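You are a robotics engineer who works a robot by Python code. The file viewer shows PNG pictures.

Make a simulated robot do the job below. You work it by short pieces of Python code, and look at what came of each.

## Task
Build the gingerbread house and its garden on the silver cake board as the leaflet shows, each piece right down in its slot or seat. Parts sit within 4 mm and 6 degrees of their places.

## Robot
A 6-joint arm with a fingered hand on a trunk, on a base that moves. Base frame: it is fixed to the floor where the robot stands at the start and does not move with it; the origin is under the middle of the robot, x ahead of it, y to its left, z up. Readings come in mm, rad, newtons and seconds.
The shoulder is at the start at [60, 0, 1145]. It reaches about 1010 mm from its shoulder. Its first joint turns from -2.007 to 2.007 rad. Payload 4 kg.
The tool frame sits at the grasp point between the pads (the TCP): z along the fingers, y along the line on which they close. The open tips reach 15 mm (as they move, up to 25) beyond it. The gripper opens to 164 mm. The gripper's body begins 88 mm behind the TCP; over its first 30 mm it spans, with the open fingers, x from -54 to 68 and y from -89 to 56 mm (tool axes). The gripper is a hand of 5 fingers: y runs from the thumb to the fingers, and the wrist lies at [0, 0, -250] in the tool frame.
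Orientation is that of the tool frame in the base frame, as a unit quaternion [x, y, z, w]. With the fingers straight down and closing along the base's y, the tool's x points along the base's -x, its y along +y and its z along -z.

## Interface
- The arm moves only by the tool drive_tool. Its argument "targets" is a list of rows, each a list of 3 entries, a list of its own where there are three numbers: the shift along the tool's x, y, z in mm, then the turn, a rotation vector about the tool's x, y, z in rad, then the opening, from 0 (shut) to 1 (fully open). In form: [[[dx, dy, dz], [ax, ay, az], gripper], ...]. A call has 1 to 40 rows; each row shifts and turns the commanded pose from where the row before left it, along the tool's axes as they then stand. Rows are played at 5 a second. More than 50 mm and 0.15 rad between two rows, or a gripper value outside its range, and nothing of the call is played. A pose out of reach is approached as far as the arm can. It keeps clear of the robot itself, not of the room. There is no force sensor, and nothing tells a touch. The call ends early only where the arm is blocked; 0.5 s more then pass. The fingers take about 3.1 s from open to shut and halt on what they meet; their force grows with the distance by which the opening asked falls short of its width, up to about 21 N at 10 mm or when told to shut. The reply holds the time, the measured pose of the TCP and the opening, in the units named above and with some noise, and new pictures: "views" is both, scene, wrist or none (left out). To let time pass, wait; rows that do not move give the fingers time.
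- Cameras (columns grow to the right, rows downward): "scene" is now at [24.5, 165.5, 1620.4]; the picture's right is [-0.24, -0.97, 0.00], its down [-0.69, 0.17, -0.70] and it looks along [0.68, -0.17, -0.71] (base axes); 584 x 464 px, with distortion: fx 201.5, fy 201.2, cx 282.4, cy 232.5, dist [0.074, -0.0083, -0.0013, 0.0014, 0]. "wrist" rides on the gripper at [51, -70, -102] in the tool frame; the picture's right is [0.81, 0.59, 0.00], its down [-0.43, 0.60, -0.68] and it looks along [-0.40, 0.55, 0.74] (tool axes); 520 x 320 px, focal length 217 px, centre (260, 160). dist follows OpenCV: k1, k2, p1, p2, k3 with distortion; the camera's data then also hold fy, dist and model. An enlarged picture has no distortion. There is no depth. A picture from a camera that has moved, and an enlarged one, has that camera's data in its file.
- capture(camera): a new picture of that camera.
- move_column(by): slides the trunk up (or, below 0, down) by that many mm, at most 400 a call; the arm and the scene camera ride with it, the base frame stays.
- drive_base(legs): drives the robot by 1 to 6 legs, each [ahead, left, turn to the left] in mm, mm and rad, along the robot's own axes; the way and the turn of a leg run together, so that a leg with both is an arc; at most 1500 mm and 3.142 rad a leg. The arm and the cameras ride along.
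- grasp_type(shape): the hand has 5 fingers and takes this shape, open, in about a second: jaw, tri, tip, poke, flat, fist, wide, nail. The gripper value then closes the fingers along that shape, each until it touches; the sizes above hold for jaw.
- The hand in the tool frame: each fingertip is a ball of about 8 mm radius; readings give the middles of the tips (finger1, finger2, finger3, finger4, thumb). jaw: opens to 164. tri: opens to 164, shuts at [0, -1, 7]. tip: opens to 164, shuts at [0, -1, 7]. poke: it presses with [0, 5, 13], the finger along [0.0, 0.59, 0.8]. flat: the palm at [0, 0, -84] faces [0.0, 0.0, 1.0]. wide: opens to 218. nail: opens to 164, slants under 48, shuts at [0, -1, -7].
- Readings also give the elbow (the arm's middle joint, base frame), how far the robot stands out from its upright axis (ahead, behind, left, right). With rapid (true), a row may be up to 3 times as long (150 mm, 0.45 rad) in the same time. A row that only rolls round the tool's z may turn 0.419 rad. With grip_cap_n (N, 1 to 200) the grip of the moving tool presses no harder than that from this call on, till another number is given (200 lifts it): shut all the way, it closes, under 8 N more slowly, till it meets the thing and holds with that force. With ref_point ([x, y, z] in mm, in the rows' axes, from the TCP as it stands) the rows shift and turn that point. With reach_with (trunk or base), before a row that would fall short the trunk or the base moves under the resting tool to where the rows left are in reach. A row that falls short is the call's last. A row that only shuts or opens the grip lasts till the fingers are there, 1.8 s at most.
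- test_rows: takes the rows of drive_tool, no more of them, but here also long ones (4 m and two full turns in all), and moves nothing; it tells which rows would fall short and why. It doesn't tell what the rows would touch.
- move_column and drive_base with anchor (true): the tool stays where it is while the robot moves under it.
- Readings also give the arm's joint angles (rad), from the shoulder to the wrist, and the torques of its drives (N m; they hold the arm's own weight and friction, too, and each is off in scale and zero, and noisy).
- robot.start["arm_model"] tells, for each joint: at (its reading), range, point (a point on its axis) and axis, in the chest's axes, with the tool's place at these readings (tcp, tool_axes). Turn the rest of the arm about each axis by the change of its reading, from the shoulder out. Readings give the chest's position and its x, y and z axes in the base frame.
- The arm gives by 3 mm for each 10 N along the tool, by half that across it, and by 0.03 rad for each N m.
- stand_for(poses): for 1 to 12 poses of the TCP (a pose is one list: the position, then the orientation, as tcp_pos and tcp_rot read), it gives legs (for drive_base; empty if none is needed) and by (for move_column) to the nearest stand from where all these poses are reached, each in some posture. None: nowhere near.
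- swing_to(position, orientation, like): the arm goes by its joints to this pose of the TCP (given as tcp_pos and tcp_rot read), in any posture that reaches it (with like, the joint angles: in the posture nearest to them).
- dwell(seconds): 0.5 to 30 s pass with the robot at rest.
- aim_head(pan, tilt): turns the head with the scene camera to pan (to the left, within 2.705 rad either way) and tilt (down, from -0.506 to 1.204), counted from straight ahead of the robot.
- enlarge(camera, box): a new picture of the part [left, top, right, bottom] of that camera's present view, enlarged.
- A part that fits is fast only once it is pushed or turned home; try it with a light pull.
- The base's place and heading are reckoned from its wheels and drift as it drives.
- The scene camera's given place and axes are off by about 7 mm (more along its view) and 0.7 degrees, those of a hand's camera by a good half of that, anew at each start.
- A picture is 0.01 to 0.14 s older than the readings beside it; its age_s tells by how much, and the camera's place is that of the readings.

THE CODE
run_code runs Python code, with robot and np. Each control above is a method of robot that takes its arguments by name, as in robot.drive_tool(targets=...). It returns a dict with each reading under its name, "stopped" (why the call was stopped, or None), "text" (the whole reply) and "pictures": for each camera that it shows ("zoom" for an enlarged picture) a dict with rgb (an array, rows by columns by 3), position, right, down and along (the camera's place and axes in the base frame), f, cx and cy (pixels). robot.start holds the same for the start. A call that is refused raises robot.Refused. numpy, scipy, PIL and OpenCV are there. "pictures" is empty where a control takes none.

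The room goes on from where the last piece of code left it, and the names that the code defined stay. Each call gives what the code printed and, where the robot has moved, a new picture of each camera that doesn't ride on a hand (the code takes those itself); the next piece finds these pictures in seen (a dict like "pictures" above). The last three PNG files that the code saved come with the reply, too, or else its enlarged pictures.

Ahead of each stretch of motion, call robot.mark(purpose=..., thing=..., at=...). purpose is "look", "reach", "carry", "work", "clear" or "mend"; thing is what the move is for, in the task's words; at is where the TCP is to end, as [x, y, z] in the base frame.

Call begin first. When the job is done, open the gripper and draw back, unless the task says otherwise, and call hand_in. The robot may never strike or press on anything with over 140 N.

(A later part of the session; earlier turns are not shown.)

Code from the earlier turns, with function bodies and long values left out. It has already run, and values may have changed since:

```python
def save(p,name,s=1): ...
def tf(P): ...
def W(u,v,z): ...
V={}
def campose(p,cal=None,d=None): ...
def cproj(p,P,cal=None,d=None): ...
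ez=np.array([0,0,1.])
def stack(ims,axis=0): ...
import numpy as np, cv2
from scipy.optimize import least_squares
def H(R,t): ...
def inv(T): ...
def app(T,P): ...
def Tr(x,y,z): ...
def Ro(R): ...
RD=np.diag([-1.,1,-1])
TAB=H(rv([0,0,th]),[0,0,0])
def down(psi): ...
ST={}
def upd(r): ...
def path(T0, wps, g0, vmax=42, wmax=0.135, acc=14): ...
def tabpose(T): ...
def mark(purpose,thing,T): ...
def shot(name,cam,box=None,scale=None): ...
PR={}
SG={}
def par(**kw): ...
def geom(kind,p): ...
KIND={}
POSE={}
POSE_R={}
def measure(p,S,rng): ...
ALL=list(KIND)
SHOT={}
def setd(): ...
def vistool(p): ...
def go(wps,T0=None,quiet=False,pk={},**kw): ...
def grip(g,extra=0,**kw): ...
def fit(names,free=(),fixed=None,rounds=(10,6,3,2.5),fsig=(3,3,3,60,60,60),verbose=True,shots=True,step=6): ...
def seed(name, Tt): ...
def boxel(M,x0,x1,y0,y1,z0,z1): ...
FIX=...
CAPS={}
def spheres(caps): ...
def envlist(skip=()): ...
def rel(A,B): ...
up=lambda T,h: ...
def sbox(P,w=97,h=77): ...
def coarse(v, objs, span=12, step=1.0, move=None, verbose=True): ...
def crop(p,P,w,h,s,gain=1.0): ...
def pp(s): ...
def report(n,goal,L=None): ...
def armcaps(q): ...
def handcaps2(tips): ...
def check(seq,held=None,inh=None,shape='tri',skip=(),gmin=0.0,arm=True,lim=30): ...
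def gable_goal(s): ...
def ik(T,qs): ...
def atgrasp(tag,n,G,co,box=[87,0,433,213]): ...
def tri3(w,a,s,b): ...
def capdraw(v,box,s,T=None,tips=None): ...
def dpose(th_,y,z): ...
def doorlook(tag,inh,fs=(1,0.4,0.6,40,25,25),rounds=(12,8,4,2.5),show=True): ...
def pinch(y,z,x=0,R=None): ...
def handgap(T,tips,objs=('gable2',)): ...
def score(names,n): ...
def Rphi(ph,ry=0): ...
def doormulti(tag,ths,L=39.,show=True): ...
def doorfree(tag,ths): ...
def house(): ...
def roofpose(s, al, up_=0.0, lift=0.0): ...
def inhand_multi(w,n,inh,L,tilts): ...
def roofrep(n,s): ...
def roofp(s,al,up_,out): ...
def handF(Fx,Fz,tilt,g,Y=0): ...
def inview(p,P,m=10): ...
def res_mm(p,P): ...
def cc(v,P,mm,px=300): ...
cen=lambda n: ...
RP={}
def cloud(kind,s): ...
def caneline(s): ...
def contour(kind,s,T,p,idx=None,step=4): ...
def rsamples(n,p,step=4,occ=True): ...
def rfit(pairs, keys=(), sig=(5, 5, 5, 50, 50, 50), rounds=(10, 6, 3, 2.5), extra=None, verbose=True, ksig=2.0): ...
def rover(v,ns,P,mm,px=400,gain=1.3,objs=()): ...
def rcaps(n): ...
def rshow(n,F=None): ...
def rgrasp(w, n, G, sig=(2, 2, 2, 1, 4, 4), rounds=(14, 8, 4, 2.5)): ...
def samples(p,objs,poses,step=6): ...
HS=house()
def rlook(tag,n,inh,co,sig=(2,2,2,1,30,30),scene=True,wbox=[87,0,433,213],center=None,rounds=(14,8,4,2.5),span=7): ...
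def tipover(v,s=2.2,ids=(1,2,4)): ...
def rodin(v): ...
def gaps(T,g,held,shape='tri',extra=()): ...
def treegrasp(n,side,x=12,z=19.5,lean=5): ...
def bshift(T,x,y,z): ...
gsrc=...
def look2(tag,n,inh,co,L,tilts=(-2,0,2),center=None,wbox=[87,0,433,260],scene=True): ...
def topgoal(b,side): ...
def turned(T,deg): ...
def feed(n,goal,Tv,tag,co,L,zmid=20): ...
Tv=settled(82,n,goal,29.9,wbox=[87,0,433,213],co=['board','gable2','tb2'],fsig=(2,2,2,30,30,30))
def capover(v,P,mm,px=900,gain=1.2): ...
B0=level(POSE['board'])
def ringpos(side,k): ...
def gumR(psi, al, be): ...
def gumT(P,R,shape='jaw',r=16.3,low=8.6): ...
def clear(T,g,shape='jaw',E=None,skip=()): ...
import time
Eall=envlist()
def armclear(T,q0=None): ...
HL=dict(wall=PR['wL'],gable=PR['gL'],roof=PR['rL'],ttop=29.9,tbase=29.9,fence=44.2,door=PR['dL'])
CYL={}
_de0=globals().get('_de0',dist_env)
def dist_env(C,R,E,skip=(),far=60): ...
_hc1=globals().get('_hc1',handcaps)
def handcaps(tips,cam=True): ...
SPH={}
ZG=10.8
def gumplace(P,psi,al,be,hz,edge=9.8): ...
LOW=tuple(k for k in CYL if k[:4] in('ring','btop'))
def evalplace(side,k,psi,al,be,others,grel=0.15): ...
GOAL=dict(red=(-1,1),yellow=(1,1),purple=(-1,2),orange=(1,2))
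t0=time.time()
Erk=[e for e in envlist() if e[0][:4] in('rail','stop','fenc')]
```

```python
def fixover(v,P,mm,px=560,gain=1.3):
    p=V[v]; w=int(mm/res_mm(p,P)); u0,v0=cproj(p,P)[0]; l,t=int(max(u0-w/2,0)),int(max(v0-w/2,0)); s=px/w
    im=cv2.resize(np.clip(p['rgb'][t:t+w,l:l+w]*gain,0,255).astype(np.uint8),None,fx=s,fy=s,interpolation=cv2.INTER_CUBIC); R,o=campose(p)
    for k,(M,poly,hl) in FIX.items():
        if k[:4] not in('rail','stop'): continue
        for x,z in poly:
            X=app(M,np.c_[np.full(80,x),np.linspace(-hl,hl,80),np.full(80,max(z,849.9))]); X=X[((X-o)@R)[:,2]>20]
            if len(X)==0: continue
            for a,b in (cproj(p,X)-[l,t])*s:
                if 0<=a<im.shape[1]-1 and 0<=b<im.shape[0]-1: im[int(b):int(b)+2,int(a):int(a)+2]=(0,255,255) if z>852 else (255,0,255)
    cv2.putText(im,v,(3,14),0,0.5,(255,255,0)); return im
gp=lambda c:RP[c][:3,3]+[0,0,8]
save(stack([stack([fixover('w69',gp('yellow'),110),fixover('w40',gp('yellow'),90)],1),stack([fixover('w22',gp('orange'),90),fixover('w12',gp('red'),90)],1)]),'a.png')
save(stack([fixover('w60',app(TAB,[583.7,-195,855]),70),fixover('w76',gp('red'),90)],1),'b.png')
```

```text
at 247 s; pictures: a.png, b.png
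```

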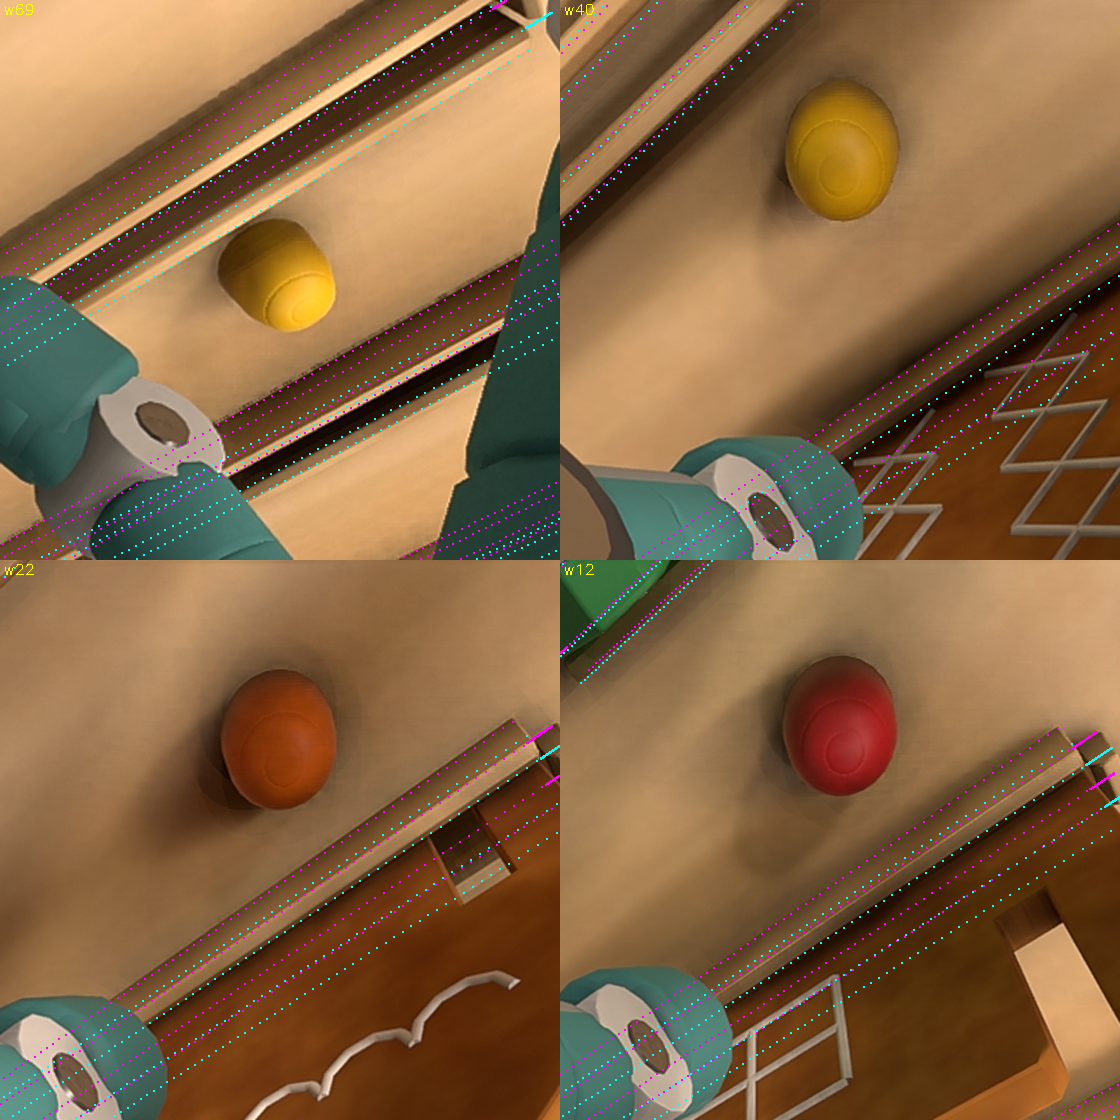

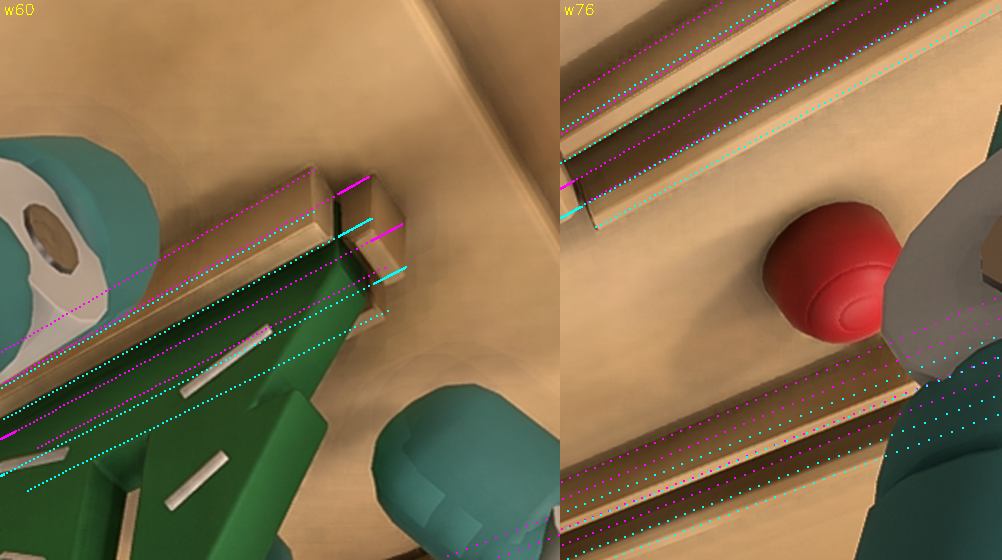

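```python
US=dict(wall1=653.3,wall2=653.2)
for k in POSE_R:
    u_,v_,_=tf(POSE_R[k][:3,3]); u_=US.get(k,u_); hl=HL[KIND[k]]
    for sg in(1,-1): FIX['rail_%s%d'%(k,sg)]=boxel(TAB,u_+sg*6.15-2.15,u_+sg*6.15+2.15,v_-hl,v_+hl,848,860.8)
    for sg in(1,-1): FIX['stop_%s%d'%(k,sg)]=boxel(TAB,u_-4,u_+4,v_+sg*(hl+2.8)-2.2,v_+sg*(hl+2.8)+2.2,848,860.8)
Erk=[e for e in envlist() if e[0][:4] in('rail','stop','fenc')]; GG=['g_'+k for k in GOAL]
def rcontact(z): return 16.75 if z<10.5 else 16.75-(z-10.5)*0.2 if z<12.5 else 16.35-(z-12.5)*0.356
for c in GOAL:
    for zg in (10.5,12,13.5,15,16):
        g=round((rcontact(zg)-7.5)/82,3); out=[]
        for psi in range(-36,36,6):
            for o in(-2,-1,0,1,2):
                T=H(down(psi),RP[c][:3,3]+W(o,0,zg+6.5)); out.append((round(float(clear(T,g,E=Erk,skip=[c]+GG)[0]),1),psi,o))
        print(c,zg,g,max(out),max(x for x in out if x[2]==0))
```

```text
red 10.5 0.113 (-0.9, 0, -1) (-1.4, 0, 0)
red 12 0.109 (0.6, 0, -1) (-0.2, 0, 0)
red 13.5 0.104 (2.0, 0, -2) (1.0, 0, 0)
red 15 0.097 (3.5, 0, -2) (2.3, 0, 0)
red 16 0.093 (4.5, 0, -2) (3.3, 0, 0)
yellow 10.5 0.113 (-1.3, -36, 2) (-2.9, -36, 0)
yellow 12 0.109 (-0.2, -36, 2) (-1.7, -36, 0)
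yellow 13.5 0.104 (1.0, -36, 2) (-0.3, -36, 0)
yellow 15 0.097 (2.4, -36, 2) (1.2, -36, 0)
yellow 16 0.093 (3.4, -36, 2) (2.2, -36, 0)
purple 10.5 0.113 (5.5, 18, -1) (4.9, 18, 0)
purple 12 0.109 (6.8, 18, -1) (6.3, 18, 0)
purple 13.5 0.104 (8.2, 18, -1) (7.7, 18, 0)
purple 15 0.097 (9.6, 18, -1) (9.0, 18, 0)
purple 16 0.093 (10.3, 18, -1) (9.8, 18, 0)
orange 10.5 0.113 (-1.4, 0, -2) (-2.9, 0, 0)
orange 12 0.109 (-0.1, 0, -2) (-1.7, 0, 0)
orange 13.5 0.104 (1.1, 0, -2) (-0.3, 0, 0)
orange 15 0.097 (2.4, 0, -2) (1.1, 0, 0)
orange 16 0.093 (3.3, 0, -2) (2.1, 0, 0)
at 247 s; pictures: none, as the robot has not moved
```

```python
ZG=13.3
def evalplace(side,k,psi,al,be,others,grel=0.145):
    P=ringpos(side,k); T=gumplace(P,psi,al,be,0.5); sk=[c for c in CAPS if c not in others]+list(LOW)
    lo=clear(T,0.104,E=[],skip=list(CAPS)+['sockL','sockR']); b=clear(T,grel,skip=sk+['sockL','sockR']); s=clear(T,0.104,E=[],skip=list(CAPS)+list(LOW)); s2=clear(T,grel,E=[],skip=list(CAPS)+list(LOW))
    return T,round(float(lo[0]),1),(round(float(b[0]),1),b[1]),round(float(s[0]),1),round(float(s2[0]),1)
for sd in(1,-1):
  for al in(24,27,30):
    for be in(10,20,30):
        out=[(evalplace(sd,1,psi,al,-sd*be,['rod']),psi) for psi in range(54,126,3)]; out.sort(key=lambda x:-x[0][2][0]); a,q,e=armclear(out[0][0][0])
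        print(sd,al,-sd*be,out[0][1],out[0][0][1:3],'arm %.0f q5 %.2f q6 %.2f'%(a,q[4],q[5]))
for sd,oth in((1,['g_yellow','g_purple','g_red']),(-1,['g_red','g_yellow'])):
  res_=[]
  for al in(9,12,15,18):
    for be in(-45,-30,-15,0,15,30,45):
        out=[(evalplace(sd,2,psi,al,be,oth+['rod']),psi) for psi in range(54,126,4)]; f=lambda x:min(x[0][2][0]-1.5,x[0][4]+1,x[0][1]+1); o=max(out,key=f); res_.append((round(f(o),1),al,be,o[1],o[0][1:]))
  for r_ in sorted(res_,reverse=True)[:6]: print(sd,r_)
```

```text
1 24 -10 57 (0.3, (1.5, 'f2mid/door')) arm 55 q5 -0.41 q6 0.18
1 24 -20 123 (1.5, (1.9, 'f3prox/roof2')) arm 53 q5 -0.67 q6 0.25
1 24 -30 117 (1.9, (1.2, 'f3prox/roof2')) arm 53 q5 -0.76 q6 0.34
1 27 -10 54 (0.2, (3.9, 'f2mid/door')) arm 42 q5 -0.78 q6 0.12
1 27 -20 120 (0.9, (4.4, 'f3mid/door')) arm 40 q5 -0.99 q6 0.21
1 27 -30 114 (1.2, (4.1, 'f3prox/roof2')) arm 41 q5 -0.99 q6 0.32
1 30 -10 123 (-0.1, (6.0, 'f3prox/roof2')) arm 30 q5 1.56 q6 -0.09
1 30 -20 117 (0.1, (6.6, 'f3prox/roof2')) arm 28 q5 -1.38 q6 0.20
1 30 -30 111 (0.5, (6.6, 'f3prox/roof2')) arm 28 q5 -1.23 q6 0.32
-1 24 10 123 (0.3, (2.5, 'f3mid/door')) arm 47 q5 0.29 q6 0.17
-1 24 20 57 (1.5, (2.6, 'f2prox/roof1')) arm 56 q5 0.62 q6 0.23
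-1 24 30 63 (1.9, (1.4, 'f2prox/gable2')) arm 68 q5 0.75 q6 0.32
-1 27 10 54 (0.2, (4.8, 'f2prox/roof1')) arm 36 q5 0.61 q6 0.10
-1 27 20 60 (0.9, (5.1, 'f2prox/roof1')) arm 46 q5 0.96 q6 0.19
-1 27 30 66 (1.2, (4.6, 'f2prox/roof1')) arm 60 q5 0.99 q6 0.29
-1 30 10 57 (-0.1, (6.5, 'f2prox/roof1')) arm 25 q5 -1.51 q6 -0.06
-1 30 20 63 (0.1, (7.0, 'f2prox/roof1')) arm 37 q5 1.41 q6 0.18
-1 30 30 69 (0.5, (7.1, 'f2prox/roof1')) arm 53 q5 1.26 q6 0.29
1 (1.5, 18, 45, 110, (2.5, (5.7, 'f3prox/roof2'), 0.9, 0.5))
1 (1.4, 12, 45, 114, (2.5, (2.9, 'f3prox/roof2'), 1.1, 0.4))
1 (1.3, 15, 45, 110, (2.5, (4.4, 'f3prox/roof2'), 0.6, 0.3))
1 (1.1, 12, 30, 114, (2.4, (3.8, 'f3tip/g_yellow'), 0.7, 0.1))
1 (1.0, 9, 15, 114, (2.5, (2.5, 'f3tip/g_yellow'), 0.1, 0.0))
1 (0.9, 12, 15, 114, (2.4, (4.3, 'f3tip/g_yellow'), -0.2, -0.1))
-1 (1.5, 18, -45, 70, (2.5, (6.4, 'f2tip/g_red'), 0.9, 0.5))
-1 (1.4, 12, -45, 66, (2.5, (3.0, 'f2tip/g_red'), 1.1, 0.4))
-1 (1.3, 15, -45, 70, (2.5, (5.1, 'f2tip/g_red'), 0.6, 0.3))
-1 (1.1, 12, -30, 66, (2.4, (3.8, 'f2tip/g_red'), 0.7, 0.1))
-1 (1.0, 9, -15, 66, (2.5, (2.5, 'f2tip/g_red'), 0.1, 0.0))
-1 (0.9, 12, -15, 66, (2.4, (4.3, 'f2tip/g_red'), -0.2, -0.1))
at 247 s; pictures: none, as the robot has not moved
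```

```python
for k in GG: CAPS.pop(k,None)
c='red'; ZG=13.0
G=H(down(72),RP[c][:3,3]+W(-0.7,0,ZG+6.5)); Hv=up(G,13)
TA=H(down(100),app(B0,[205,-140,122]))
wps1=[dict(T=bshift(Tv,0,-2,32),r=12,g=0.18,v=18),dict(T=TA,g=0.3,v=35)]
seq=path(Tv,wps1,ST['g']); check(seq,lim=40)
print(gaps(TA,1.0,'none',shape='jaw'))
wps2=[dict(T=H(down(76),W(630,-372,945)),r=45,g=0.3),dict(T=up(Hv,3),g=0.17,v=11)]
seq=path(TA,wps2,1.0); check(seq,shape='jaw',lim=40); print([round(g,2) for _,g in seq])
```

```text
hand 7 rows: f3tip/tt2 6@0, f3mid/tt2 40@4
arm 7 rows: shelf2 45@6
joint 7 rows: 
 | arm shelf2 45 q5 0.00 q6 0.96 q7 -1.72
hand 16 rows: f3tip/tt2 39@0, thtip/red 17@14, f3tip/red 11@15
arm 16 rows: shelf2 48@0
joint 16 rows: 
[0.97, 0.91, 0.83, 0.74, 0.65, 0.57, 0.48, 0.39, 0.33, 0.3, 0.28, 0.25, 0.23, 0.21, 0.19, 0.17]
at 247 s; pictures: none, as the robot has not moved
```

```python
mark('reach','red gumdrop',G); go(wps1,T0=Tv)
r=upd(robot.grasp_type(shape='jaw')); ST['g']=1.0; print(r['time'],r['opening'],ST['tips'].round(0).tolist())
shot('s83','scene',sbox(app(HS,[0,-70,50])),6)
go(wps2)
shot('w84','wrist',[87,0,433,213],3); SHOT[('wrist',V['w84']['pose'])]=np.zeros(6); setd(); print(ST['tips'].round(1).tolist())
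save(rover('w84',[c],app(ST['C'],[0,0,20]),210,1040),'a.png')
```

```text
t 249.1 7 rows; uvz [ 844.8 -152.1  981.1] psi 99.65 z-axis [ 0.01 -0.   -1.  ] err [ 0.6 -1.2 -0.6  3.2 -5.5  6.1] open 48.4 chest z 1144.9
250.0 156.9 [[86.0, -28.0, 6.0], [52.0, 71.0, 6.0], [-52.0, 72.0, 7.0], [-87.0, -28.0, 6.0], [-0.0, -88.0, 8.0]]
t 254.3 16 rows; uvz [ 619.6 -385.3  884.1] psi 71.66 z-axis [ 0.01 -0.   -1.  ] err [ 1.9 -0.1  1.4  1.7 -6.1  5.9] open 26.9 chest z 1145.0
[[19.7, -6.8, 6.4], [13.3, 16.3, 6.6], [-12.6, 16.9, 6.9], [-20.2, -6.7, 6.9], [0.5, -21.9, 6.9]]
at 254 s; pictures: scene, a.png
```

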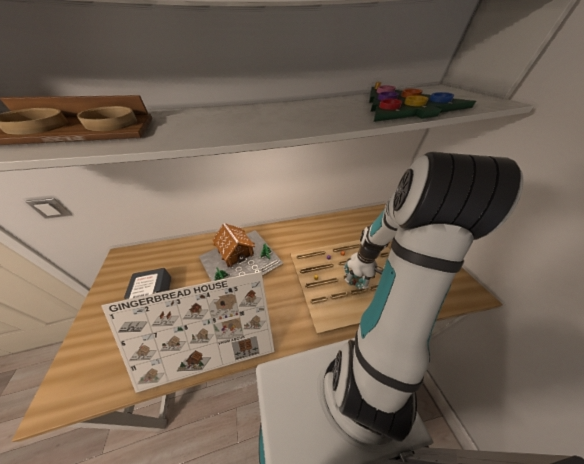

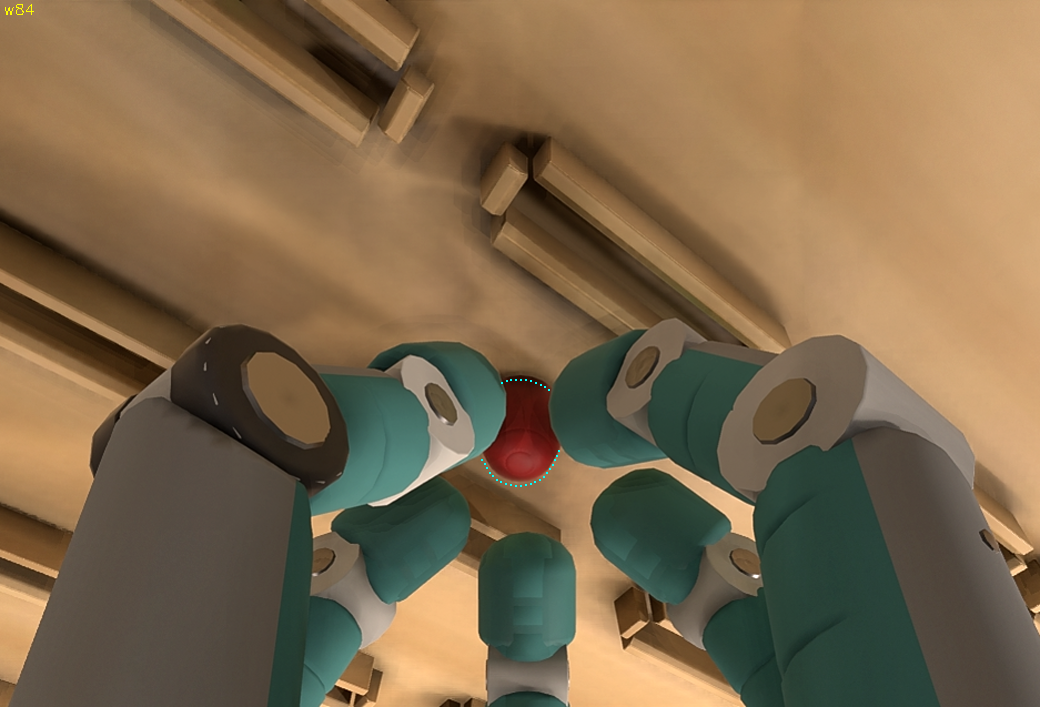

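```python
SL={k:(US.get(k,tf(POSE_R[k][:3,3])[0]),tf(POSE_R[k][:3,3])[1],HL[KIND[k]]) for k in POSE_R}
par(kh=(10.9,1),kb=(8.2,1),ke=(0.7,1),kl=(0.0,1))
for k,(u_,v_,hl) in SL.items(): par(**{'u_'+k:(u_,1),'v_'+k:(v_,1)})
gsrc=gsrc.replace("    elif kind=='board':\n        a,b,h,c","""    elif kind=='rack':
        a,b,h,c=p['ra'],p['kb'],p['kh'],p['rc']
        def bar(M,inner,half): el.append((M,np.array([(inner,0),(inner+b-a,0),(inner+b-a,h),(inner+c,h),(inner,h-p['rcv'])]),half))
        for k,(u_,v_,hl) in SL.items():
            for an in (0,180):
                M=Tr(p['u_'+k],p['v_'+k],0)@Ro(Rz(an)); bar(M,a,hl+p['kl']); bar(M@Ro(Rz(90)),hl+p['ke'],p['rsw'])
    elif kind=='board':\n        a,b,h,c""").replace("if kind=='board': segs=segs[~","if kind in('board','rack'): segs=segs[~")
exec(gsrc); KIND['rack_']='rack'; POSE['rack_']=TAB@Tr(0,0,849.85)
for k in [k for k in FIX if k[:4] in('rail','stop')]: FIX.pop(k)
vs=['w60','w64','w69','w76','w54','w51','s53r','s50g']; keys=['kh','kb','ke','kl']+['u_'+k for k in SL]+['v_'+k for k in SL]
for rng in (6,4,2.5):
    M=[(v,)+measure(V[v],samples(V[v],['rack_'],POSE,step=8),rng) for v in vs]; M=[m for m in M if len(m[1])]
    def f(x):
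        sg=geom('rack',dict(PR,**dict(zip(keys,x))))[0]; r=[]
        for v,S,m,w in M:
            s=sg[S[:,1].astype(int)]; r.append(((cproj(V[v],app(POSE['rack_'],s[:,0]+S[:,2:3]*(s[:,1]-s[:,0])))-m)*S[:,4:6]).sum(1)*w)
        return np.concatenate(r+[(x-x0)/0.7])
    x0=np.array([SG[k][0] for k in keys]); s=least_squares(f,[PR[k] for k in keys],loss='soft_l1',f_scale=0.7); PR.update(zip(keys,s.x))
print({k:round(PR[k]-SG[k][0],2) for k in keys},np.median(abs(s.fun)))
coarse('w84',['rack_'],span=5); fit(['w84'],rounds=(6,4,2.5)); Tv=vistool(V['w84']); print('vis-cmd',rel(ST['C'],Tv).round(1),'vis-read',rel(ST['T'],Tv).round(1))
rfit({c:['w84']},sig=(2,2,0.1,1,1,1),rounds=(6,4,2.5)); rshow(c); print('drop in tool',app(inv(Tv),RP[c][:3,3]).round(1))
save(rover('w84',[c],app(Tv,[0,0,20]),210,1040,objs=['rack_']),'a.png')
```

```text
{'kh': np.float64(0.59), 'kb': np.float64(-0.09), 'ke': np.float64(0.12), 'kl': np.float64(-0.04), 'u_wall1': np.float64(0.19), 'u_wall2': np.float64(0.22), 'u_gable1': np.float64(0.0), 'u_gable2': np.float64(-0.23), 'u_roof1': np.float64(0.33), 'u_roof2': np.float64(0.16), 'u_tb1': np.float64(-0.21), 'u_tt1': np.float64(-0.22), 'u_tb2': np.float64(-0.02), 'u_tt2': np.float64(-0.01), 'u_fence1': np.float64(0.19), 'u_fence2': np.float64(0.02), 'u_door': np.float64(-0.36), 'v_wall1': np.float64(-0.06), 'v_wall2': np.float64(0.31), 'v_gable1': np.float64(0.0), 'v_gable2': np.float64(0.51), 'v_roof1': np.float64(-0.23), 'v_roof2': np.float64(-0.43), 'v_tb1': np.float64(0.09), 'v_tt1': np.float64(0.03), 'v_tb2': np.float64(0.1), 'v_tt2': np.float64(0.14), 'v_fence1': np.float64(0.68), 'v_fence2': np.float64(0.67), 'v_door': np.float64(-0.1)} 0.3530235944096588
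  coarse w84 [-1.  1. -1.] score 0.0197, at zero 0.0071, next 0.0156
  w84 rack_:608/0.37
  shot ('wrist', 254.3) [-1.3  0.6 -1.1 -1.9  2.6 -0.9] sd [0.1 0.2 0.1 0.9 0.7 0.4]
vis-cmd [ 0.9 -0.3  1.2 -4.4 -6.   1.5] vis-read [-1.  -0.2 -0.1 -6.1  0.1 -4.4]
 red/w84:36/0.13
  moved red [ 0.2 -0.5 -0.   0.  -0.   0. ] sd [0.1 0.1 0.1 1.  1.  1. ]
red [ 622.31 -386.31  849.94] yaw,rx,ry [-0.  0. -0.]
drop in tool [-1.6 -0.1 34.3]
at 254 s; pictures: a.png
```

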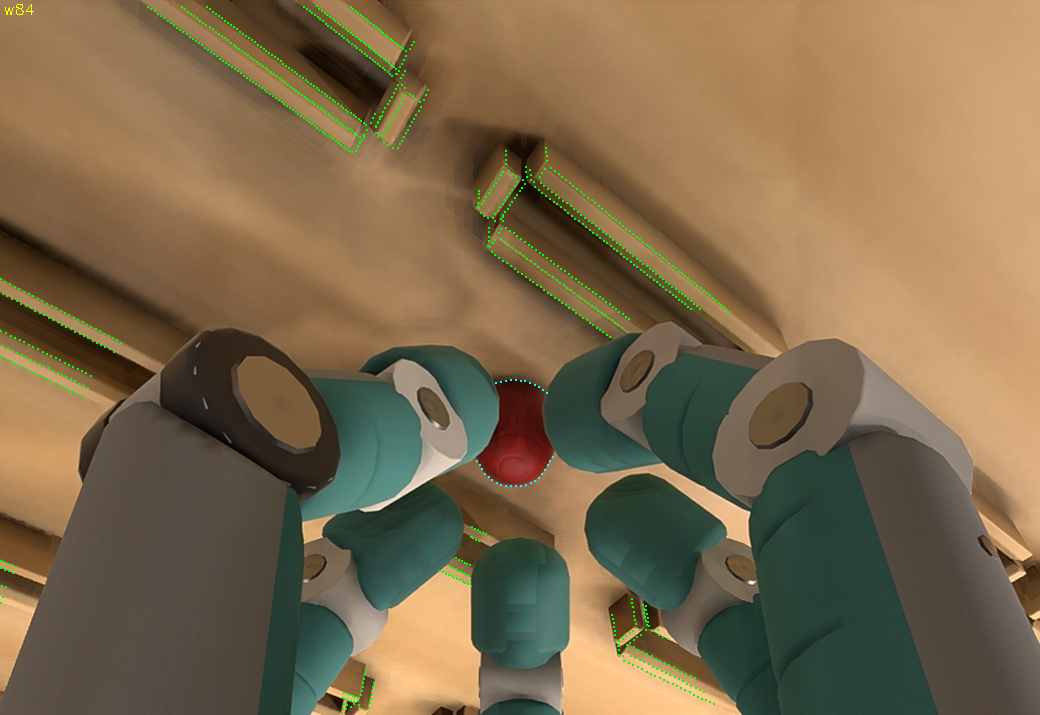

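```python
ZG=13.3
G=H(down(72),RP[c][:3,3]+W(-0.6,0,ZG+6.5))
wps=[dict(T=up(G,9),r=3,g=0.15,v=6),dict(T=G,g=0.122,v=4)]
seq=path(Tv,wps,ST['g']); print([(round(T[2,3]-G[2,3],1),round(float(clear(T,round(g,3),E=[e for e in envlist() if e[0]=='rack_'],skip=[c])[0]),1)) for T,g in seq])
go(wps,T0=Tv)
def gumin(w,c,zg=None,show=True):
    # pose of the drop in the tool frame, from the wrist picture; it is centred by the fingers
    Tt=vistool(V[w]); tp=V[w]['tips']; RP[c]=Tt@Tr(0,0,6.5+(ZG if zg is None else zg))@Ro(RD)
    def ex(po,s):
        X=inv(Tt)@po[c]; p_=app(X,[0,0,12.]); return np.r_[p_[:2]/0.5,X[:2,2]/0.08]
    rfit({c:[w]},sig=(3,3,3,150,150,1),rounds=(10,6,3,2.5),extra=ex,verbose=False); X=inv(Tt)@RP[c]
    if show: print(w,'base in tool',X[:3,3].round(2),'top',app(X,[0,0,18.5]).round(2),'tips r',np.hypot(tp[:,0],tp[:,1]).round(1))
    return X
shot('w85','wrist',[87,0,433,213],3); seed('w85',G); fit(['w85'],rounds=(8,5,3,2.5)); Tv=vistool(V['w85']); print('vis-G',rel(G,Tv).round(1),'tips r',np.hypot(*ST['tips'][:,:2].T).round(1))
save(rover('w85',[c],app(Tv,[0,0,10]),90,800,objs=['rack_']),'a.png')
```

```text
[(np.float64(9.8), 6.5), (np.float64(6.4), 4.0), (np.float64(3.2), 2.2), (np.float64(0.0), 0.2)]
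t 255.4 4 rows; uvz [ 622.1 -386.5  869.3] psi 71.78 z-axis [ 0.01 -0.   -1.  ] err [-0.4 -0.1  0.4  1.7 -6.1  3.9] open 20.4 chest z 1145.0
  w85 rack_:579/0.47
  shot ('wrist', 255.4) [-2.1 -0.3 -0.2 -4.7  4.6 -1.2] sd [0.1 0.2 0.1 1.  0.7 0.4]
vis-G [-0.5  1.1  0.2 -7.1 -5.9 -0.4] tips r [18.5 17.5 17.4 16.9 17.9]
at 255 s; pictures: scene, a.png
```

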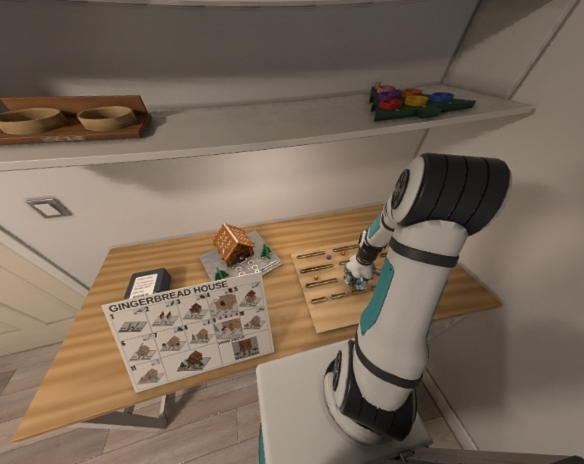

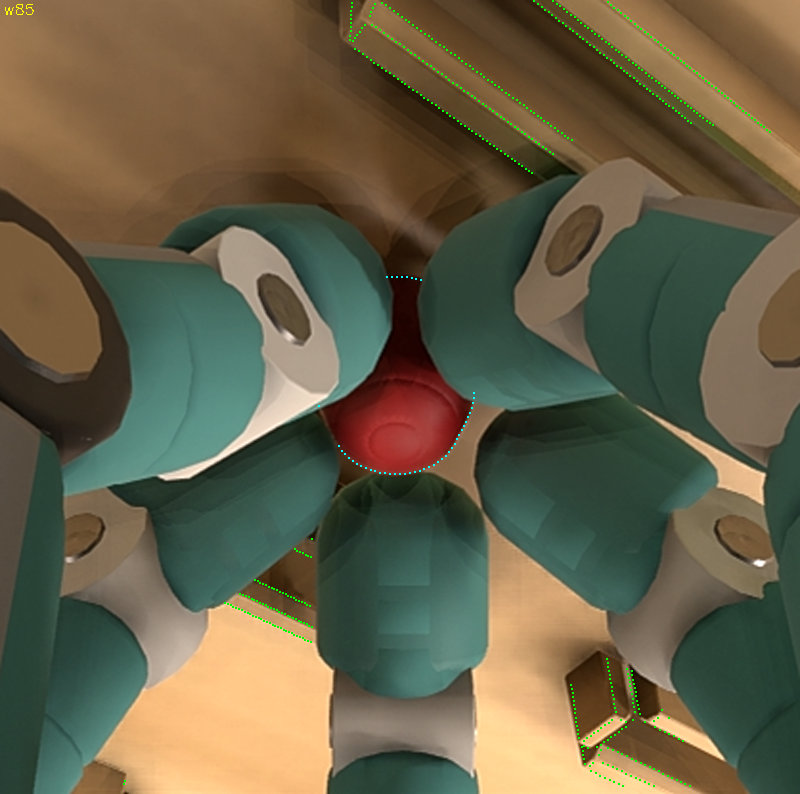

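```python
grip(0,grip_cap_n=1.5); ZB=[215,65,302,172]
shot('w86','wrist',[202,70,318,175],6); seed('w86',Tv); X0=gumin('w86',c)
Tg=gumplace(ringpos(-1,1),136,27,27,0.5)
mark('carry','red gumdrop',Tg); go([dict(T=up(ST['C'],6),v=4)])
shot('w87','wrist',[202,70,318,175],6); seed('w87',ST['C']); X1=gumin('w87',c)
ims=[]
for v,X in(('w86',X0),('w87',X1)):
    RP[c]=vistool(V[v])@X; ims.append(rover(v,[c],app(vistool(V[v]),[0,0,10]),50,550))
save(stack(ims,1),'a.png')
```

```text
t 256.3 open 11.7 tips [[10.0, 11.8, 6.9], [-8.0, 10.8, 6.9], [0.0, -14.7, 6.9]] 
w86 base in tool [ 1.01  0.16 20.03] top [0.46 0.25 1.54] tips r [14.5 15.5 13.4 13.6 14.7]
t 257.1 2 rows; uvz [ 620.9 -387.1  875.6] psi 71.78 z-axis [ 0.01 -0.   -1.  ] err [ 0.6 -1.   0.1  1.7 -6.1  3.9] open 12.0 chest z 1145.0
w87 base in tool [ 1.18  0.31 20.15] top [0.37 0.42 1.66] tips r [14.5 15.5 13.4 13.6 14.7]
at 257 s; pictures: scene, a.png
```

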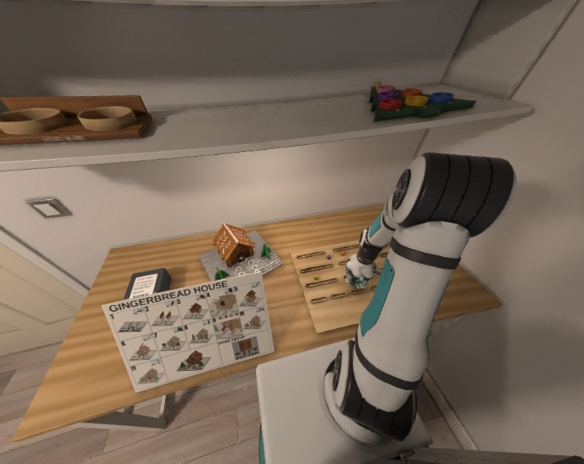

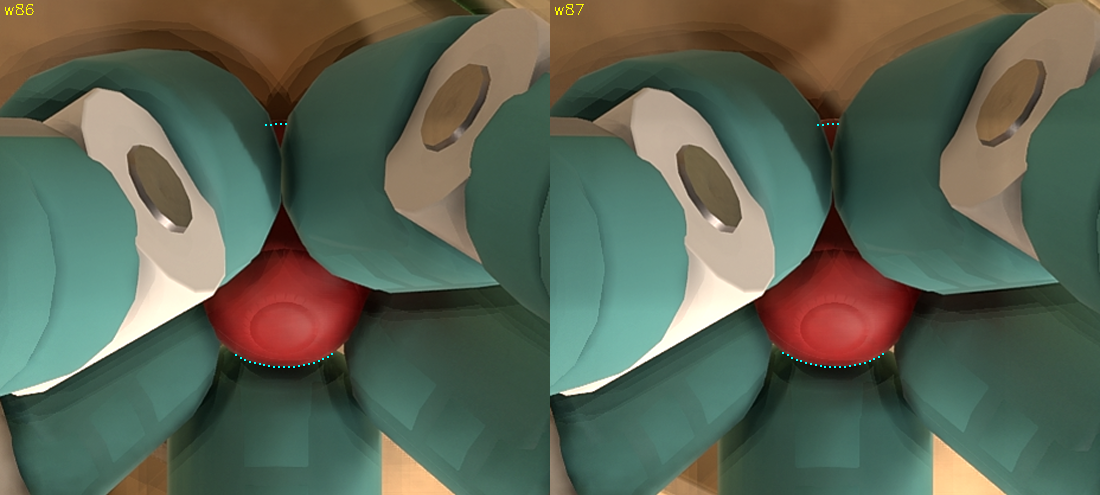

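```python
go([dict(T=up(ST['C'],22),v=8)])
shot('w88','wrist',[202,70,318,175],6); seed('w88',ST['C']); X2=gumin('w88',c)
def topshift(a,b):
    def patch(v):
        p=V[v]; u,w_=cproj(p,app(vistool(p),[0.5,0.3,2]))[0]; return p['rgb'],int(round(u)),int(round(w_)),u-round(u),w_-round(w_)
    A,u,w_,fu,fw=patch(a); B,u2,w2,gu,gw=patch(b); T_=A[w_-32:w_+28,u-45:u+45].astype(np.float32); S_=B[w2-72:w2+68,u2-85:u2+85].astype(np.float32)
    m=cv2.matchTemplate(S_,T_,cv2.TM_CCOEFF_NORMED); j,i=np.unravel_index(m.argmax(),m.shape); j=np.clip(j,1,m.shape[0]-2)
    dj=0.5*(m[j-1,i]-m[j+1,i])/(m[j-1,i]-2*m[j,i]+m[j+1,i]); return round(float((j+dj-40+fw-gw)*res_mm(V[a],app(vistool(V[a]),[0,0,2]))/-0.63),2),round(float(m.max()),2)
print('slip',topshift('w86','w87'),topshift('w86','w88'))
ims=[]
for v,X in(('w87',X1),('w88',X2)):
    RP[c]=vistool(V[v])@X; ims.append(rover(v,[c],app(vistool(V[v]),[0,0,10]),50,550))
save(stack(ims,1),'a.png')
rcaps(c); CAPS.pop(c)
wps=[dict(T=H(down(72),W(650,-330,915)),r=40,v=30),dict(T=H(gumR(138,12,40),app(B0,[150,-205,68])),r=70),dict(T=bshift(Tg,42,-62,40),r=35,v=35),dict(T=bshift(Tg,6,-13,17),r=8,v=20),dict(T=bshift(Tg,1.5,-3,8),v=8)]
seq=path(ST['C'],wps,0.1); seq=[(T,0.09) for T,g in seq]; check(seq,held=c,inh=X2,shape='jaw',lim=35); print(tabpose(Tg))
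```

```text
t 258.1 3 rows; uvz [ 619.5 -386.3  898.6] psi 71.78 z-axis [-0. -0. -1.] err [ 2.1 -0.7 -0.9  4.1  1.8  3.9] open 12.0 chest z 1145.0
w88 base in tool [ 1.09  0.45 20.14] top [0.47 0.28 1.65] tips r [14.5 15.5 13.4 13.6 14.7]
slip (-0.01, 1.0) (-0.04, 0.98)
hand 19 rows: f4tip/rack_ 26@0, thtip/sockR 18@14, thmid/sockR 15@15, f3prox/roof1 5@18
arm 19 rows: leaflet 54@15
joint 19 rows: 
part 19 rows: rack_ 25@0, yellow 34@4, sockR 25@13, sockL 25@14, ringL2 17@16, ringL1 8@18
uvz [795.3  79.1 880.6] psi 69.73 z-axis [ 0.3   0.34 -0.89]
at 258 s; pictures: scene, a.png
```

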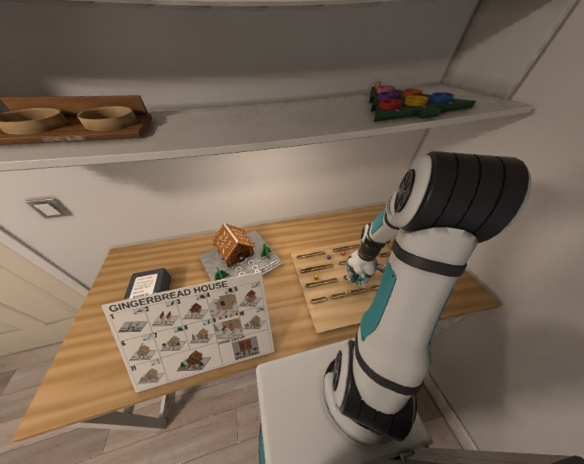

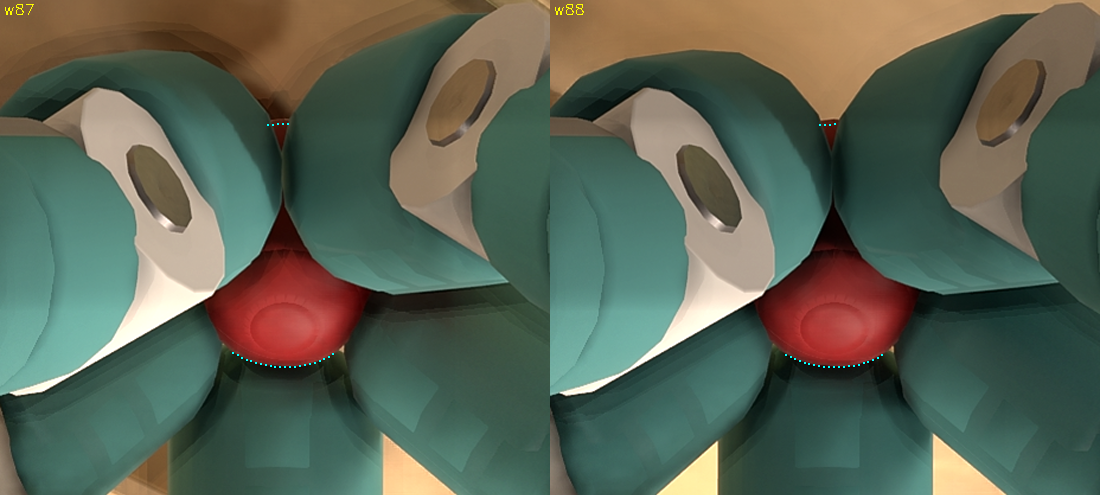

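```python
wps=[dict(T=H(down(72),W(650,-330,915)),r=40,v=30),dict(T=H(gumR(138,12,40),app(B0,[150,-205,70])),r=70),dict(T=bshift(Tg,42,-62,42),r=35,v=35),dict(T=bshift(Tg,4,-10,11),v=16)]
seq=path(ST['C'],wps,0.1); seq=[(T,0.09) for T,g in seq]; check(seq,held=c,inh=X2,shape='jaw',lim=35)
go(wps)
def glook(tag,c,co=('board','gable2','door','tb1','tb2','wall1','wall2'),held=True):
    w='w%s'%tag; shot(w,'wrist',[60,0,460,240],3); SHOT[('wrist',V[w]['pose'])]=np.zeros(6); setd(); coarse(w,list(co),span=7); fit([w],rounds=(8,5,3,2.5)); Tv=vistool(V[w])
    print('vis-cmd',rel(ST['C'],Tv).round(1),'vis-read',rel(ST['T'],Tv).round(1),'q',ST['q'].round(2)); X=None
    if held: shot(w+'z','wrist',[202,70,318,175],6); setd(); X=gumin(w+'z',c)
    return Tv,X
Tv,X=glook(89,c); print('tool vs goal (board axes)',(B0[:3,:3].T@(Tv[:3,3]-Tg[:3,3])).round(1),rel(Tg,Tv)[3:].round(0),'slip',topshift('w86','w89z'))
save(rover('w89',[c],app(Tv,[0,0,20]),240,1150,gain=1.1,objs=ALL),'a.png')
```

```text
hand 18 rows: f4tip/rack_ 26@0, f1tip/sockR 35@11, thtip/sockR 18@14, thmid/sockR 13@15, f1mid/sockL 9@17
arm 18 rows: leaflet 53@15
joint 18 rows: 
part 18 rows: rack_ 25@0, yellow 33@4, sockR 25@13, sockL 25@14, ringL2 15@16, ringL1 11@17
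t 262.6 18 rows; uvz [789.3  70.8 889.8] psi 69.59 z-axis [ 0.3   0.33 -0.9 ] err [-1.8 -0.9  1.8  9.7 -1.1  0.6] open 12.1 chest z 1143.8
  coarse w89 [-2. -1.  2.] score 0.0188, at zero 0.0156, next 0.0129
  w89 wall1:59/0.35 gable2:35/0.37 roof1:20/2.08 tb1:12/0.75 tt1:44/1.06 tb2:32/2.39 door:27/0.74 board:1061/0.38
  shot ('wrist', 262.6) [-0.9 -0.1  1.5  3.  -0.5  0.1] sd [0.  0.  0.  0.3 0.3 0.1]
vis-cmd [-1.2  0.1  3.1  7.7 -0.5  2.4] vis-read [ 0.7  1.1  1.3 -2.   0.5  1.7] q [-0.34  0.52  0.    2.05  0.94  0.27 -1.72]
w89z base in tool [ 0.99  0.39 20.76] top [0.34 0.38 2.27] tips r [14.5 15.5 13.4 13.6 14.7]
tool vs goal (board axes) [ 4.1 -7.9  8.5] [ 8. -1.  2.] slip (0.55, 0.92)
at 263 s; pictures: scene, a.png
```

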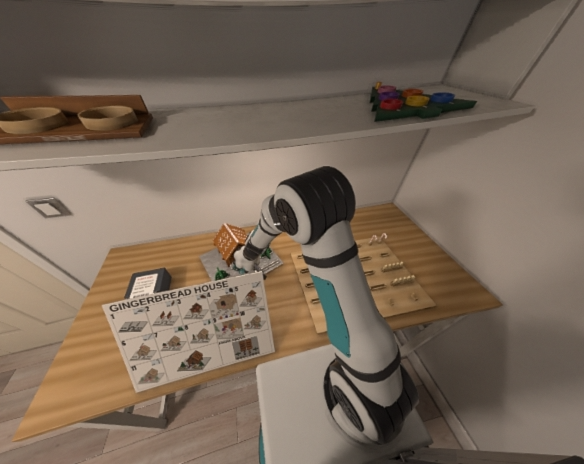

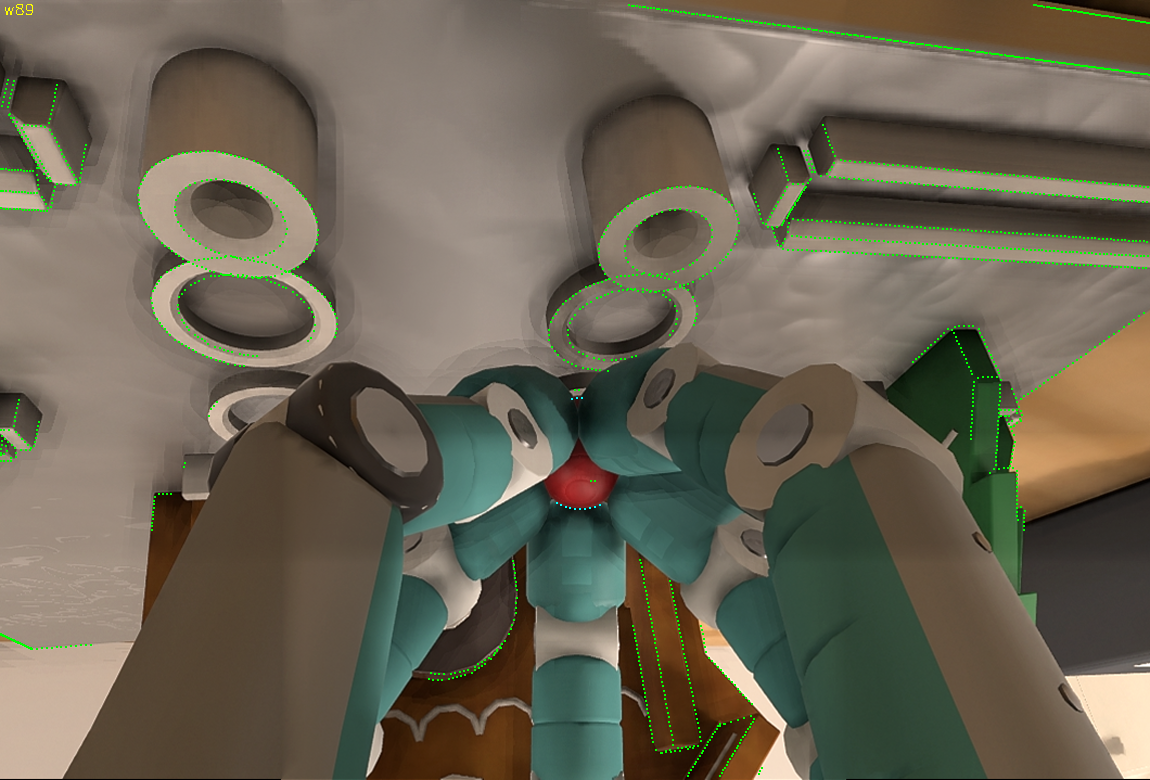

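```python
def edgept(Tt,X):
    M=Tt@X; a=M[:3,2]; e=-ez+(ez@a)*a; e/=np.linalg.norm(e); d=a*[1,1,0]; d/=np.linalg.norm(d); return M[:3,3]+9.44*e,d
def gumaim(Tt,X,P,edge=9.7,hz=0.5):
    e,d=edgept(Tt,X); return Tr(*(P+edge*d+[0,0,hz]-e))@Tt
def gumrep(Tt,X,P):
    e,d=edgept(Tt,X); s=np.cross(ez,d); print('edge: along %.2f side %.2f z %.2f; tilt %.1f'%((e-P)@d,(e-P)@s,(e-P)[2],np.degrees(np.arccos((Tt@X)[2,2]))))
P=ringpos(-1,1); Te=gumaim(H(Tg[:3,:3],Tg[:3,3]),X,P,9.6,0.5); d=edgept(Te,X)[1]
wps=[dict(T=Tr(*(d*0.2+[0,0,5.0]))@Te,r=2,v=4),dict(T=Te,v=2.2)]
seq=path(Tv,wps,0); Eh=[e for e in envlist() if e[0] in('roof1','roof2','gable2','door','wall1','wall2','tb1','tb2','tt1','tt2')]
print([(round(float(clear(T,0.09,E=Eh,skip=list(CAPS)+list(CYL))[0]),1),round(float(clear(T,0.09,E=[],skip=list(CAPS))[0]),1)) for T,g in seq])
go(wps,T0=Tv)
Tv,X=glook(90,c); gumrep(Tv,X,P); print('slip',topshift('w86','w90z'), clear(Tv,0.135,E=Eh,skip=list(CAPS)+list(CYL)))
save(rover('w90z',[c],app(Tv,[0,0,14]),60,900,gain=1.5,objs=['board']),'a.png')
```

```text
[(7.3, 8.2), (5.2, 7.7), (4.9, 6.0), (5.6, 4.2), (5.9, 2.2)]
t 264.1 5 rows; uvz [795.4  77.5 881.7] psi 69.50 z-axis [ 0.3   0.34 -0.89] err [ 0.2 -0.6 -0.7 -0.2 -0.9  3.7] open 12.0 chest z 1143.8
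  coarse w90 [-1.  0.  0.] score 0.0180, at zero 0.0114, next 0.0103
  w90 wall1:84/0.43 gable2:42/0.35 roof1:7/0.12 tb1:8/0.26 tt1:46/0.99 tb2:7/0.59 door:28/0.92 board:958/0.35
  shot ('wrist', 264.1) [-0.8  0.4  0.1  1.6 -0.1  0.7] sd [0.  0.  0.  0.3 0.2 0.1]
vis-cmd [-0.4  0.5 -1.  -0.4  1.1  4.5] vis-read [-0.6  1.1 -0.2 -0.2  2.   0.9] q [-0.34  0.55  0.    2.02  0.98  0.26 -1.75]
w90z base in tool [-0.7   0.77 20.86] top [ 0.04 -0.39  2.42] tips r [15.3 15.5 13.4 12.4 14.1]
edge: along 8.22 side 1.79 z 1.29; tilt 31.2
slip (2.12, 0.68) (np.float64(4.6254392492244225), 'f3prox/roof1')
at 264 s; pictures: scene, a.png
```

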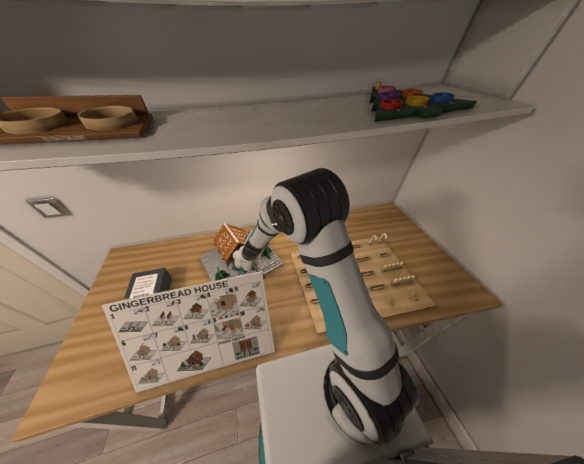

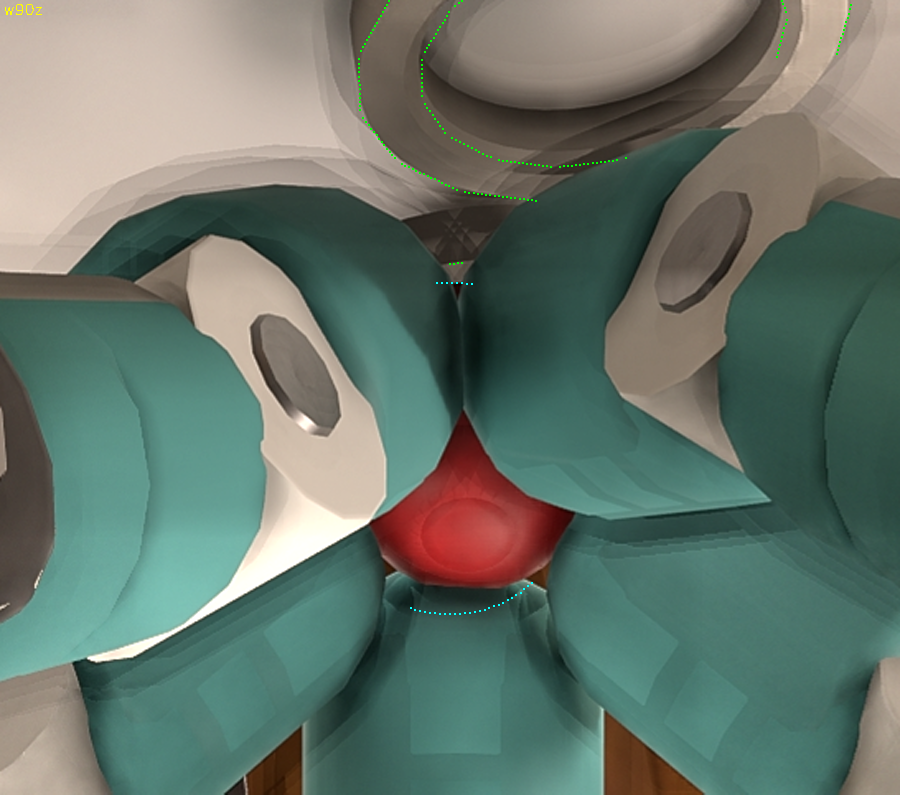

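```python
X=gumin('w90z',c,zg=16.0); gumrep(Tv,X,P)
ims=[]
for v,Xv in(('w88',X2),('w89z',gumin('w89z',c)),('w90z',X)):
    RP[c]=vistool(V[v])@Xv; im=rover(v,[c],app(vistool(V[v]),[0,0,11]),32,400,gain=1.0); g_=crop(V[v],app(vistool(V[v]),[0,0,11]),int(32/res_mm(V[v],app(vistool(V[v]),[0,0,11]))),int(32/res_mm(V[v],app(vistool(V[v]),[0,0,11]))),1,1.0)
    g_=cv2.resize(g_,(400,400),interpolation=cv2.INTER_CUBIC).astype(np.float32); g_=np.clip((np.sqrt(g_/255)*255-cv2.GaussianBlur(np.sqrt(g_/255)*255,(0,0),8))*5+110,0,255).astype(np.uint8); ims.append(stack([im,g_]))
save(stack(ims,1),'a.png')
```

```text
w90z base in tool [ 0.77  1.21 22.88] top [0.63 0.24 4.41] tips r [15.3 15.5 13.4 12.4 14.1]
edge: along 7.55 side 0.28 z -0.32; tilt 29.7
w89z base in tool [ 0.99  0.39 20.76] top [0.34 0.38 2.27] tips r [14.5 15.5 13.4 13.6 14.7]
at 264 s; pictures: a.png
```

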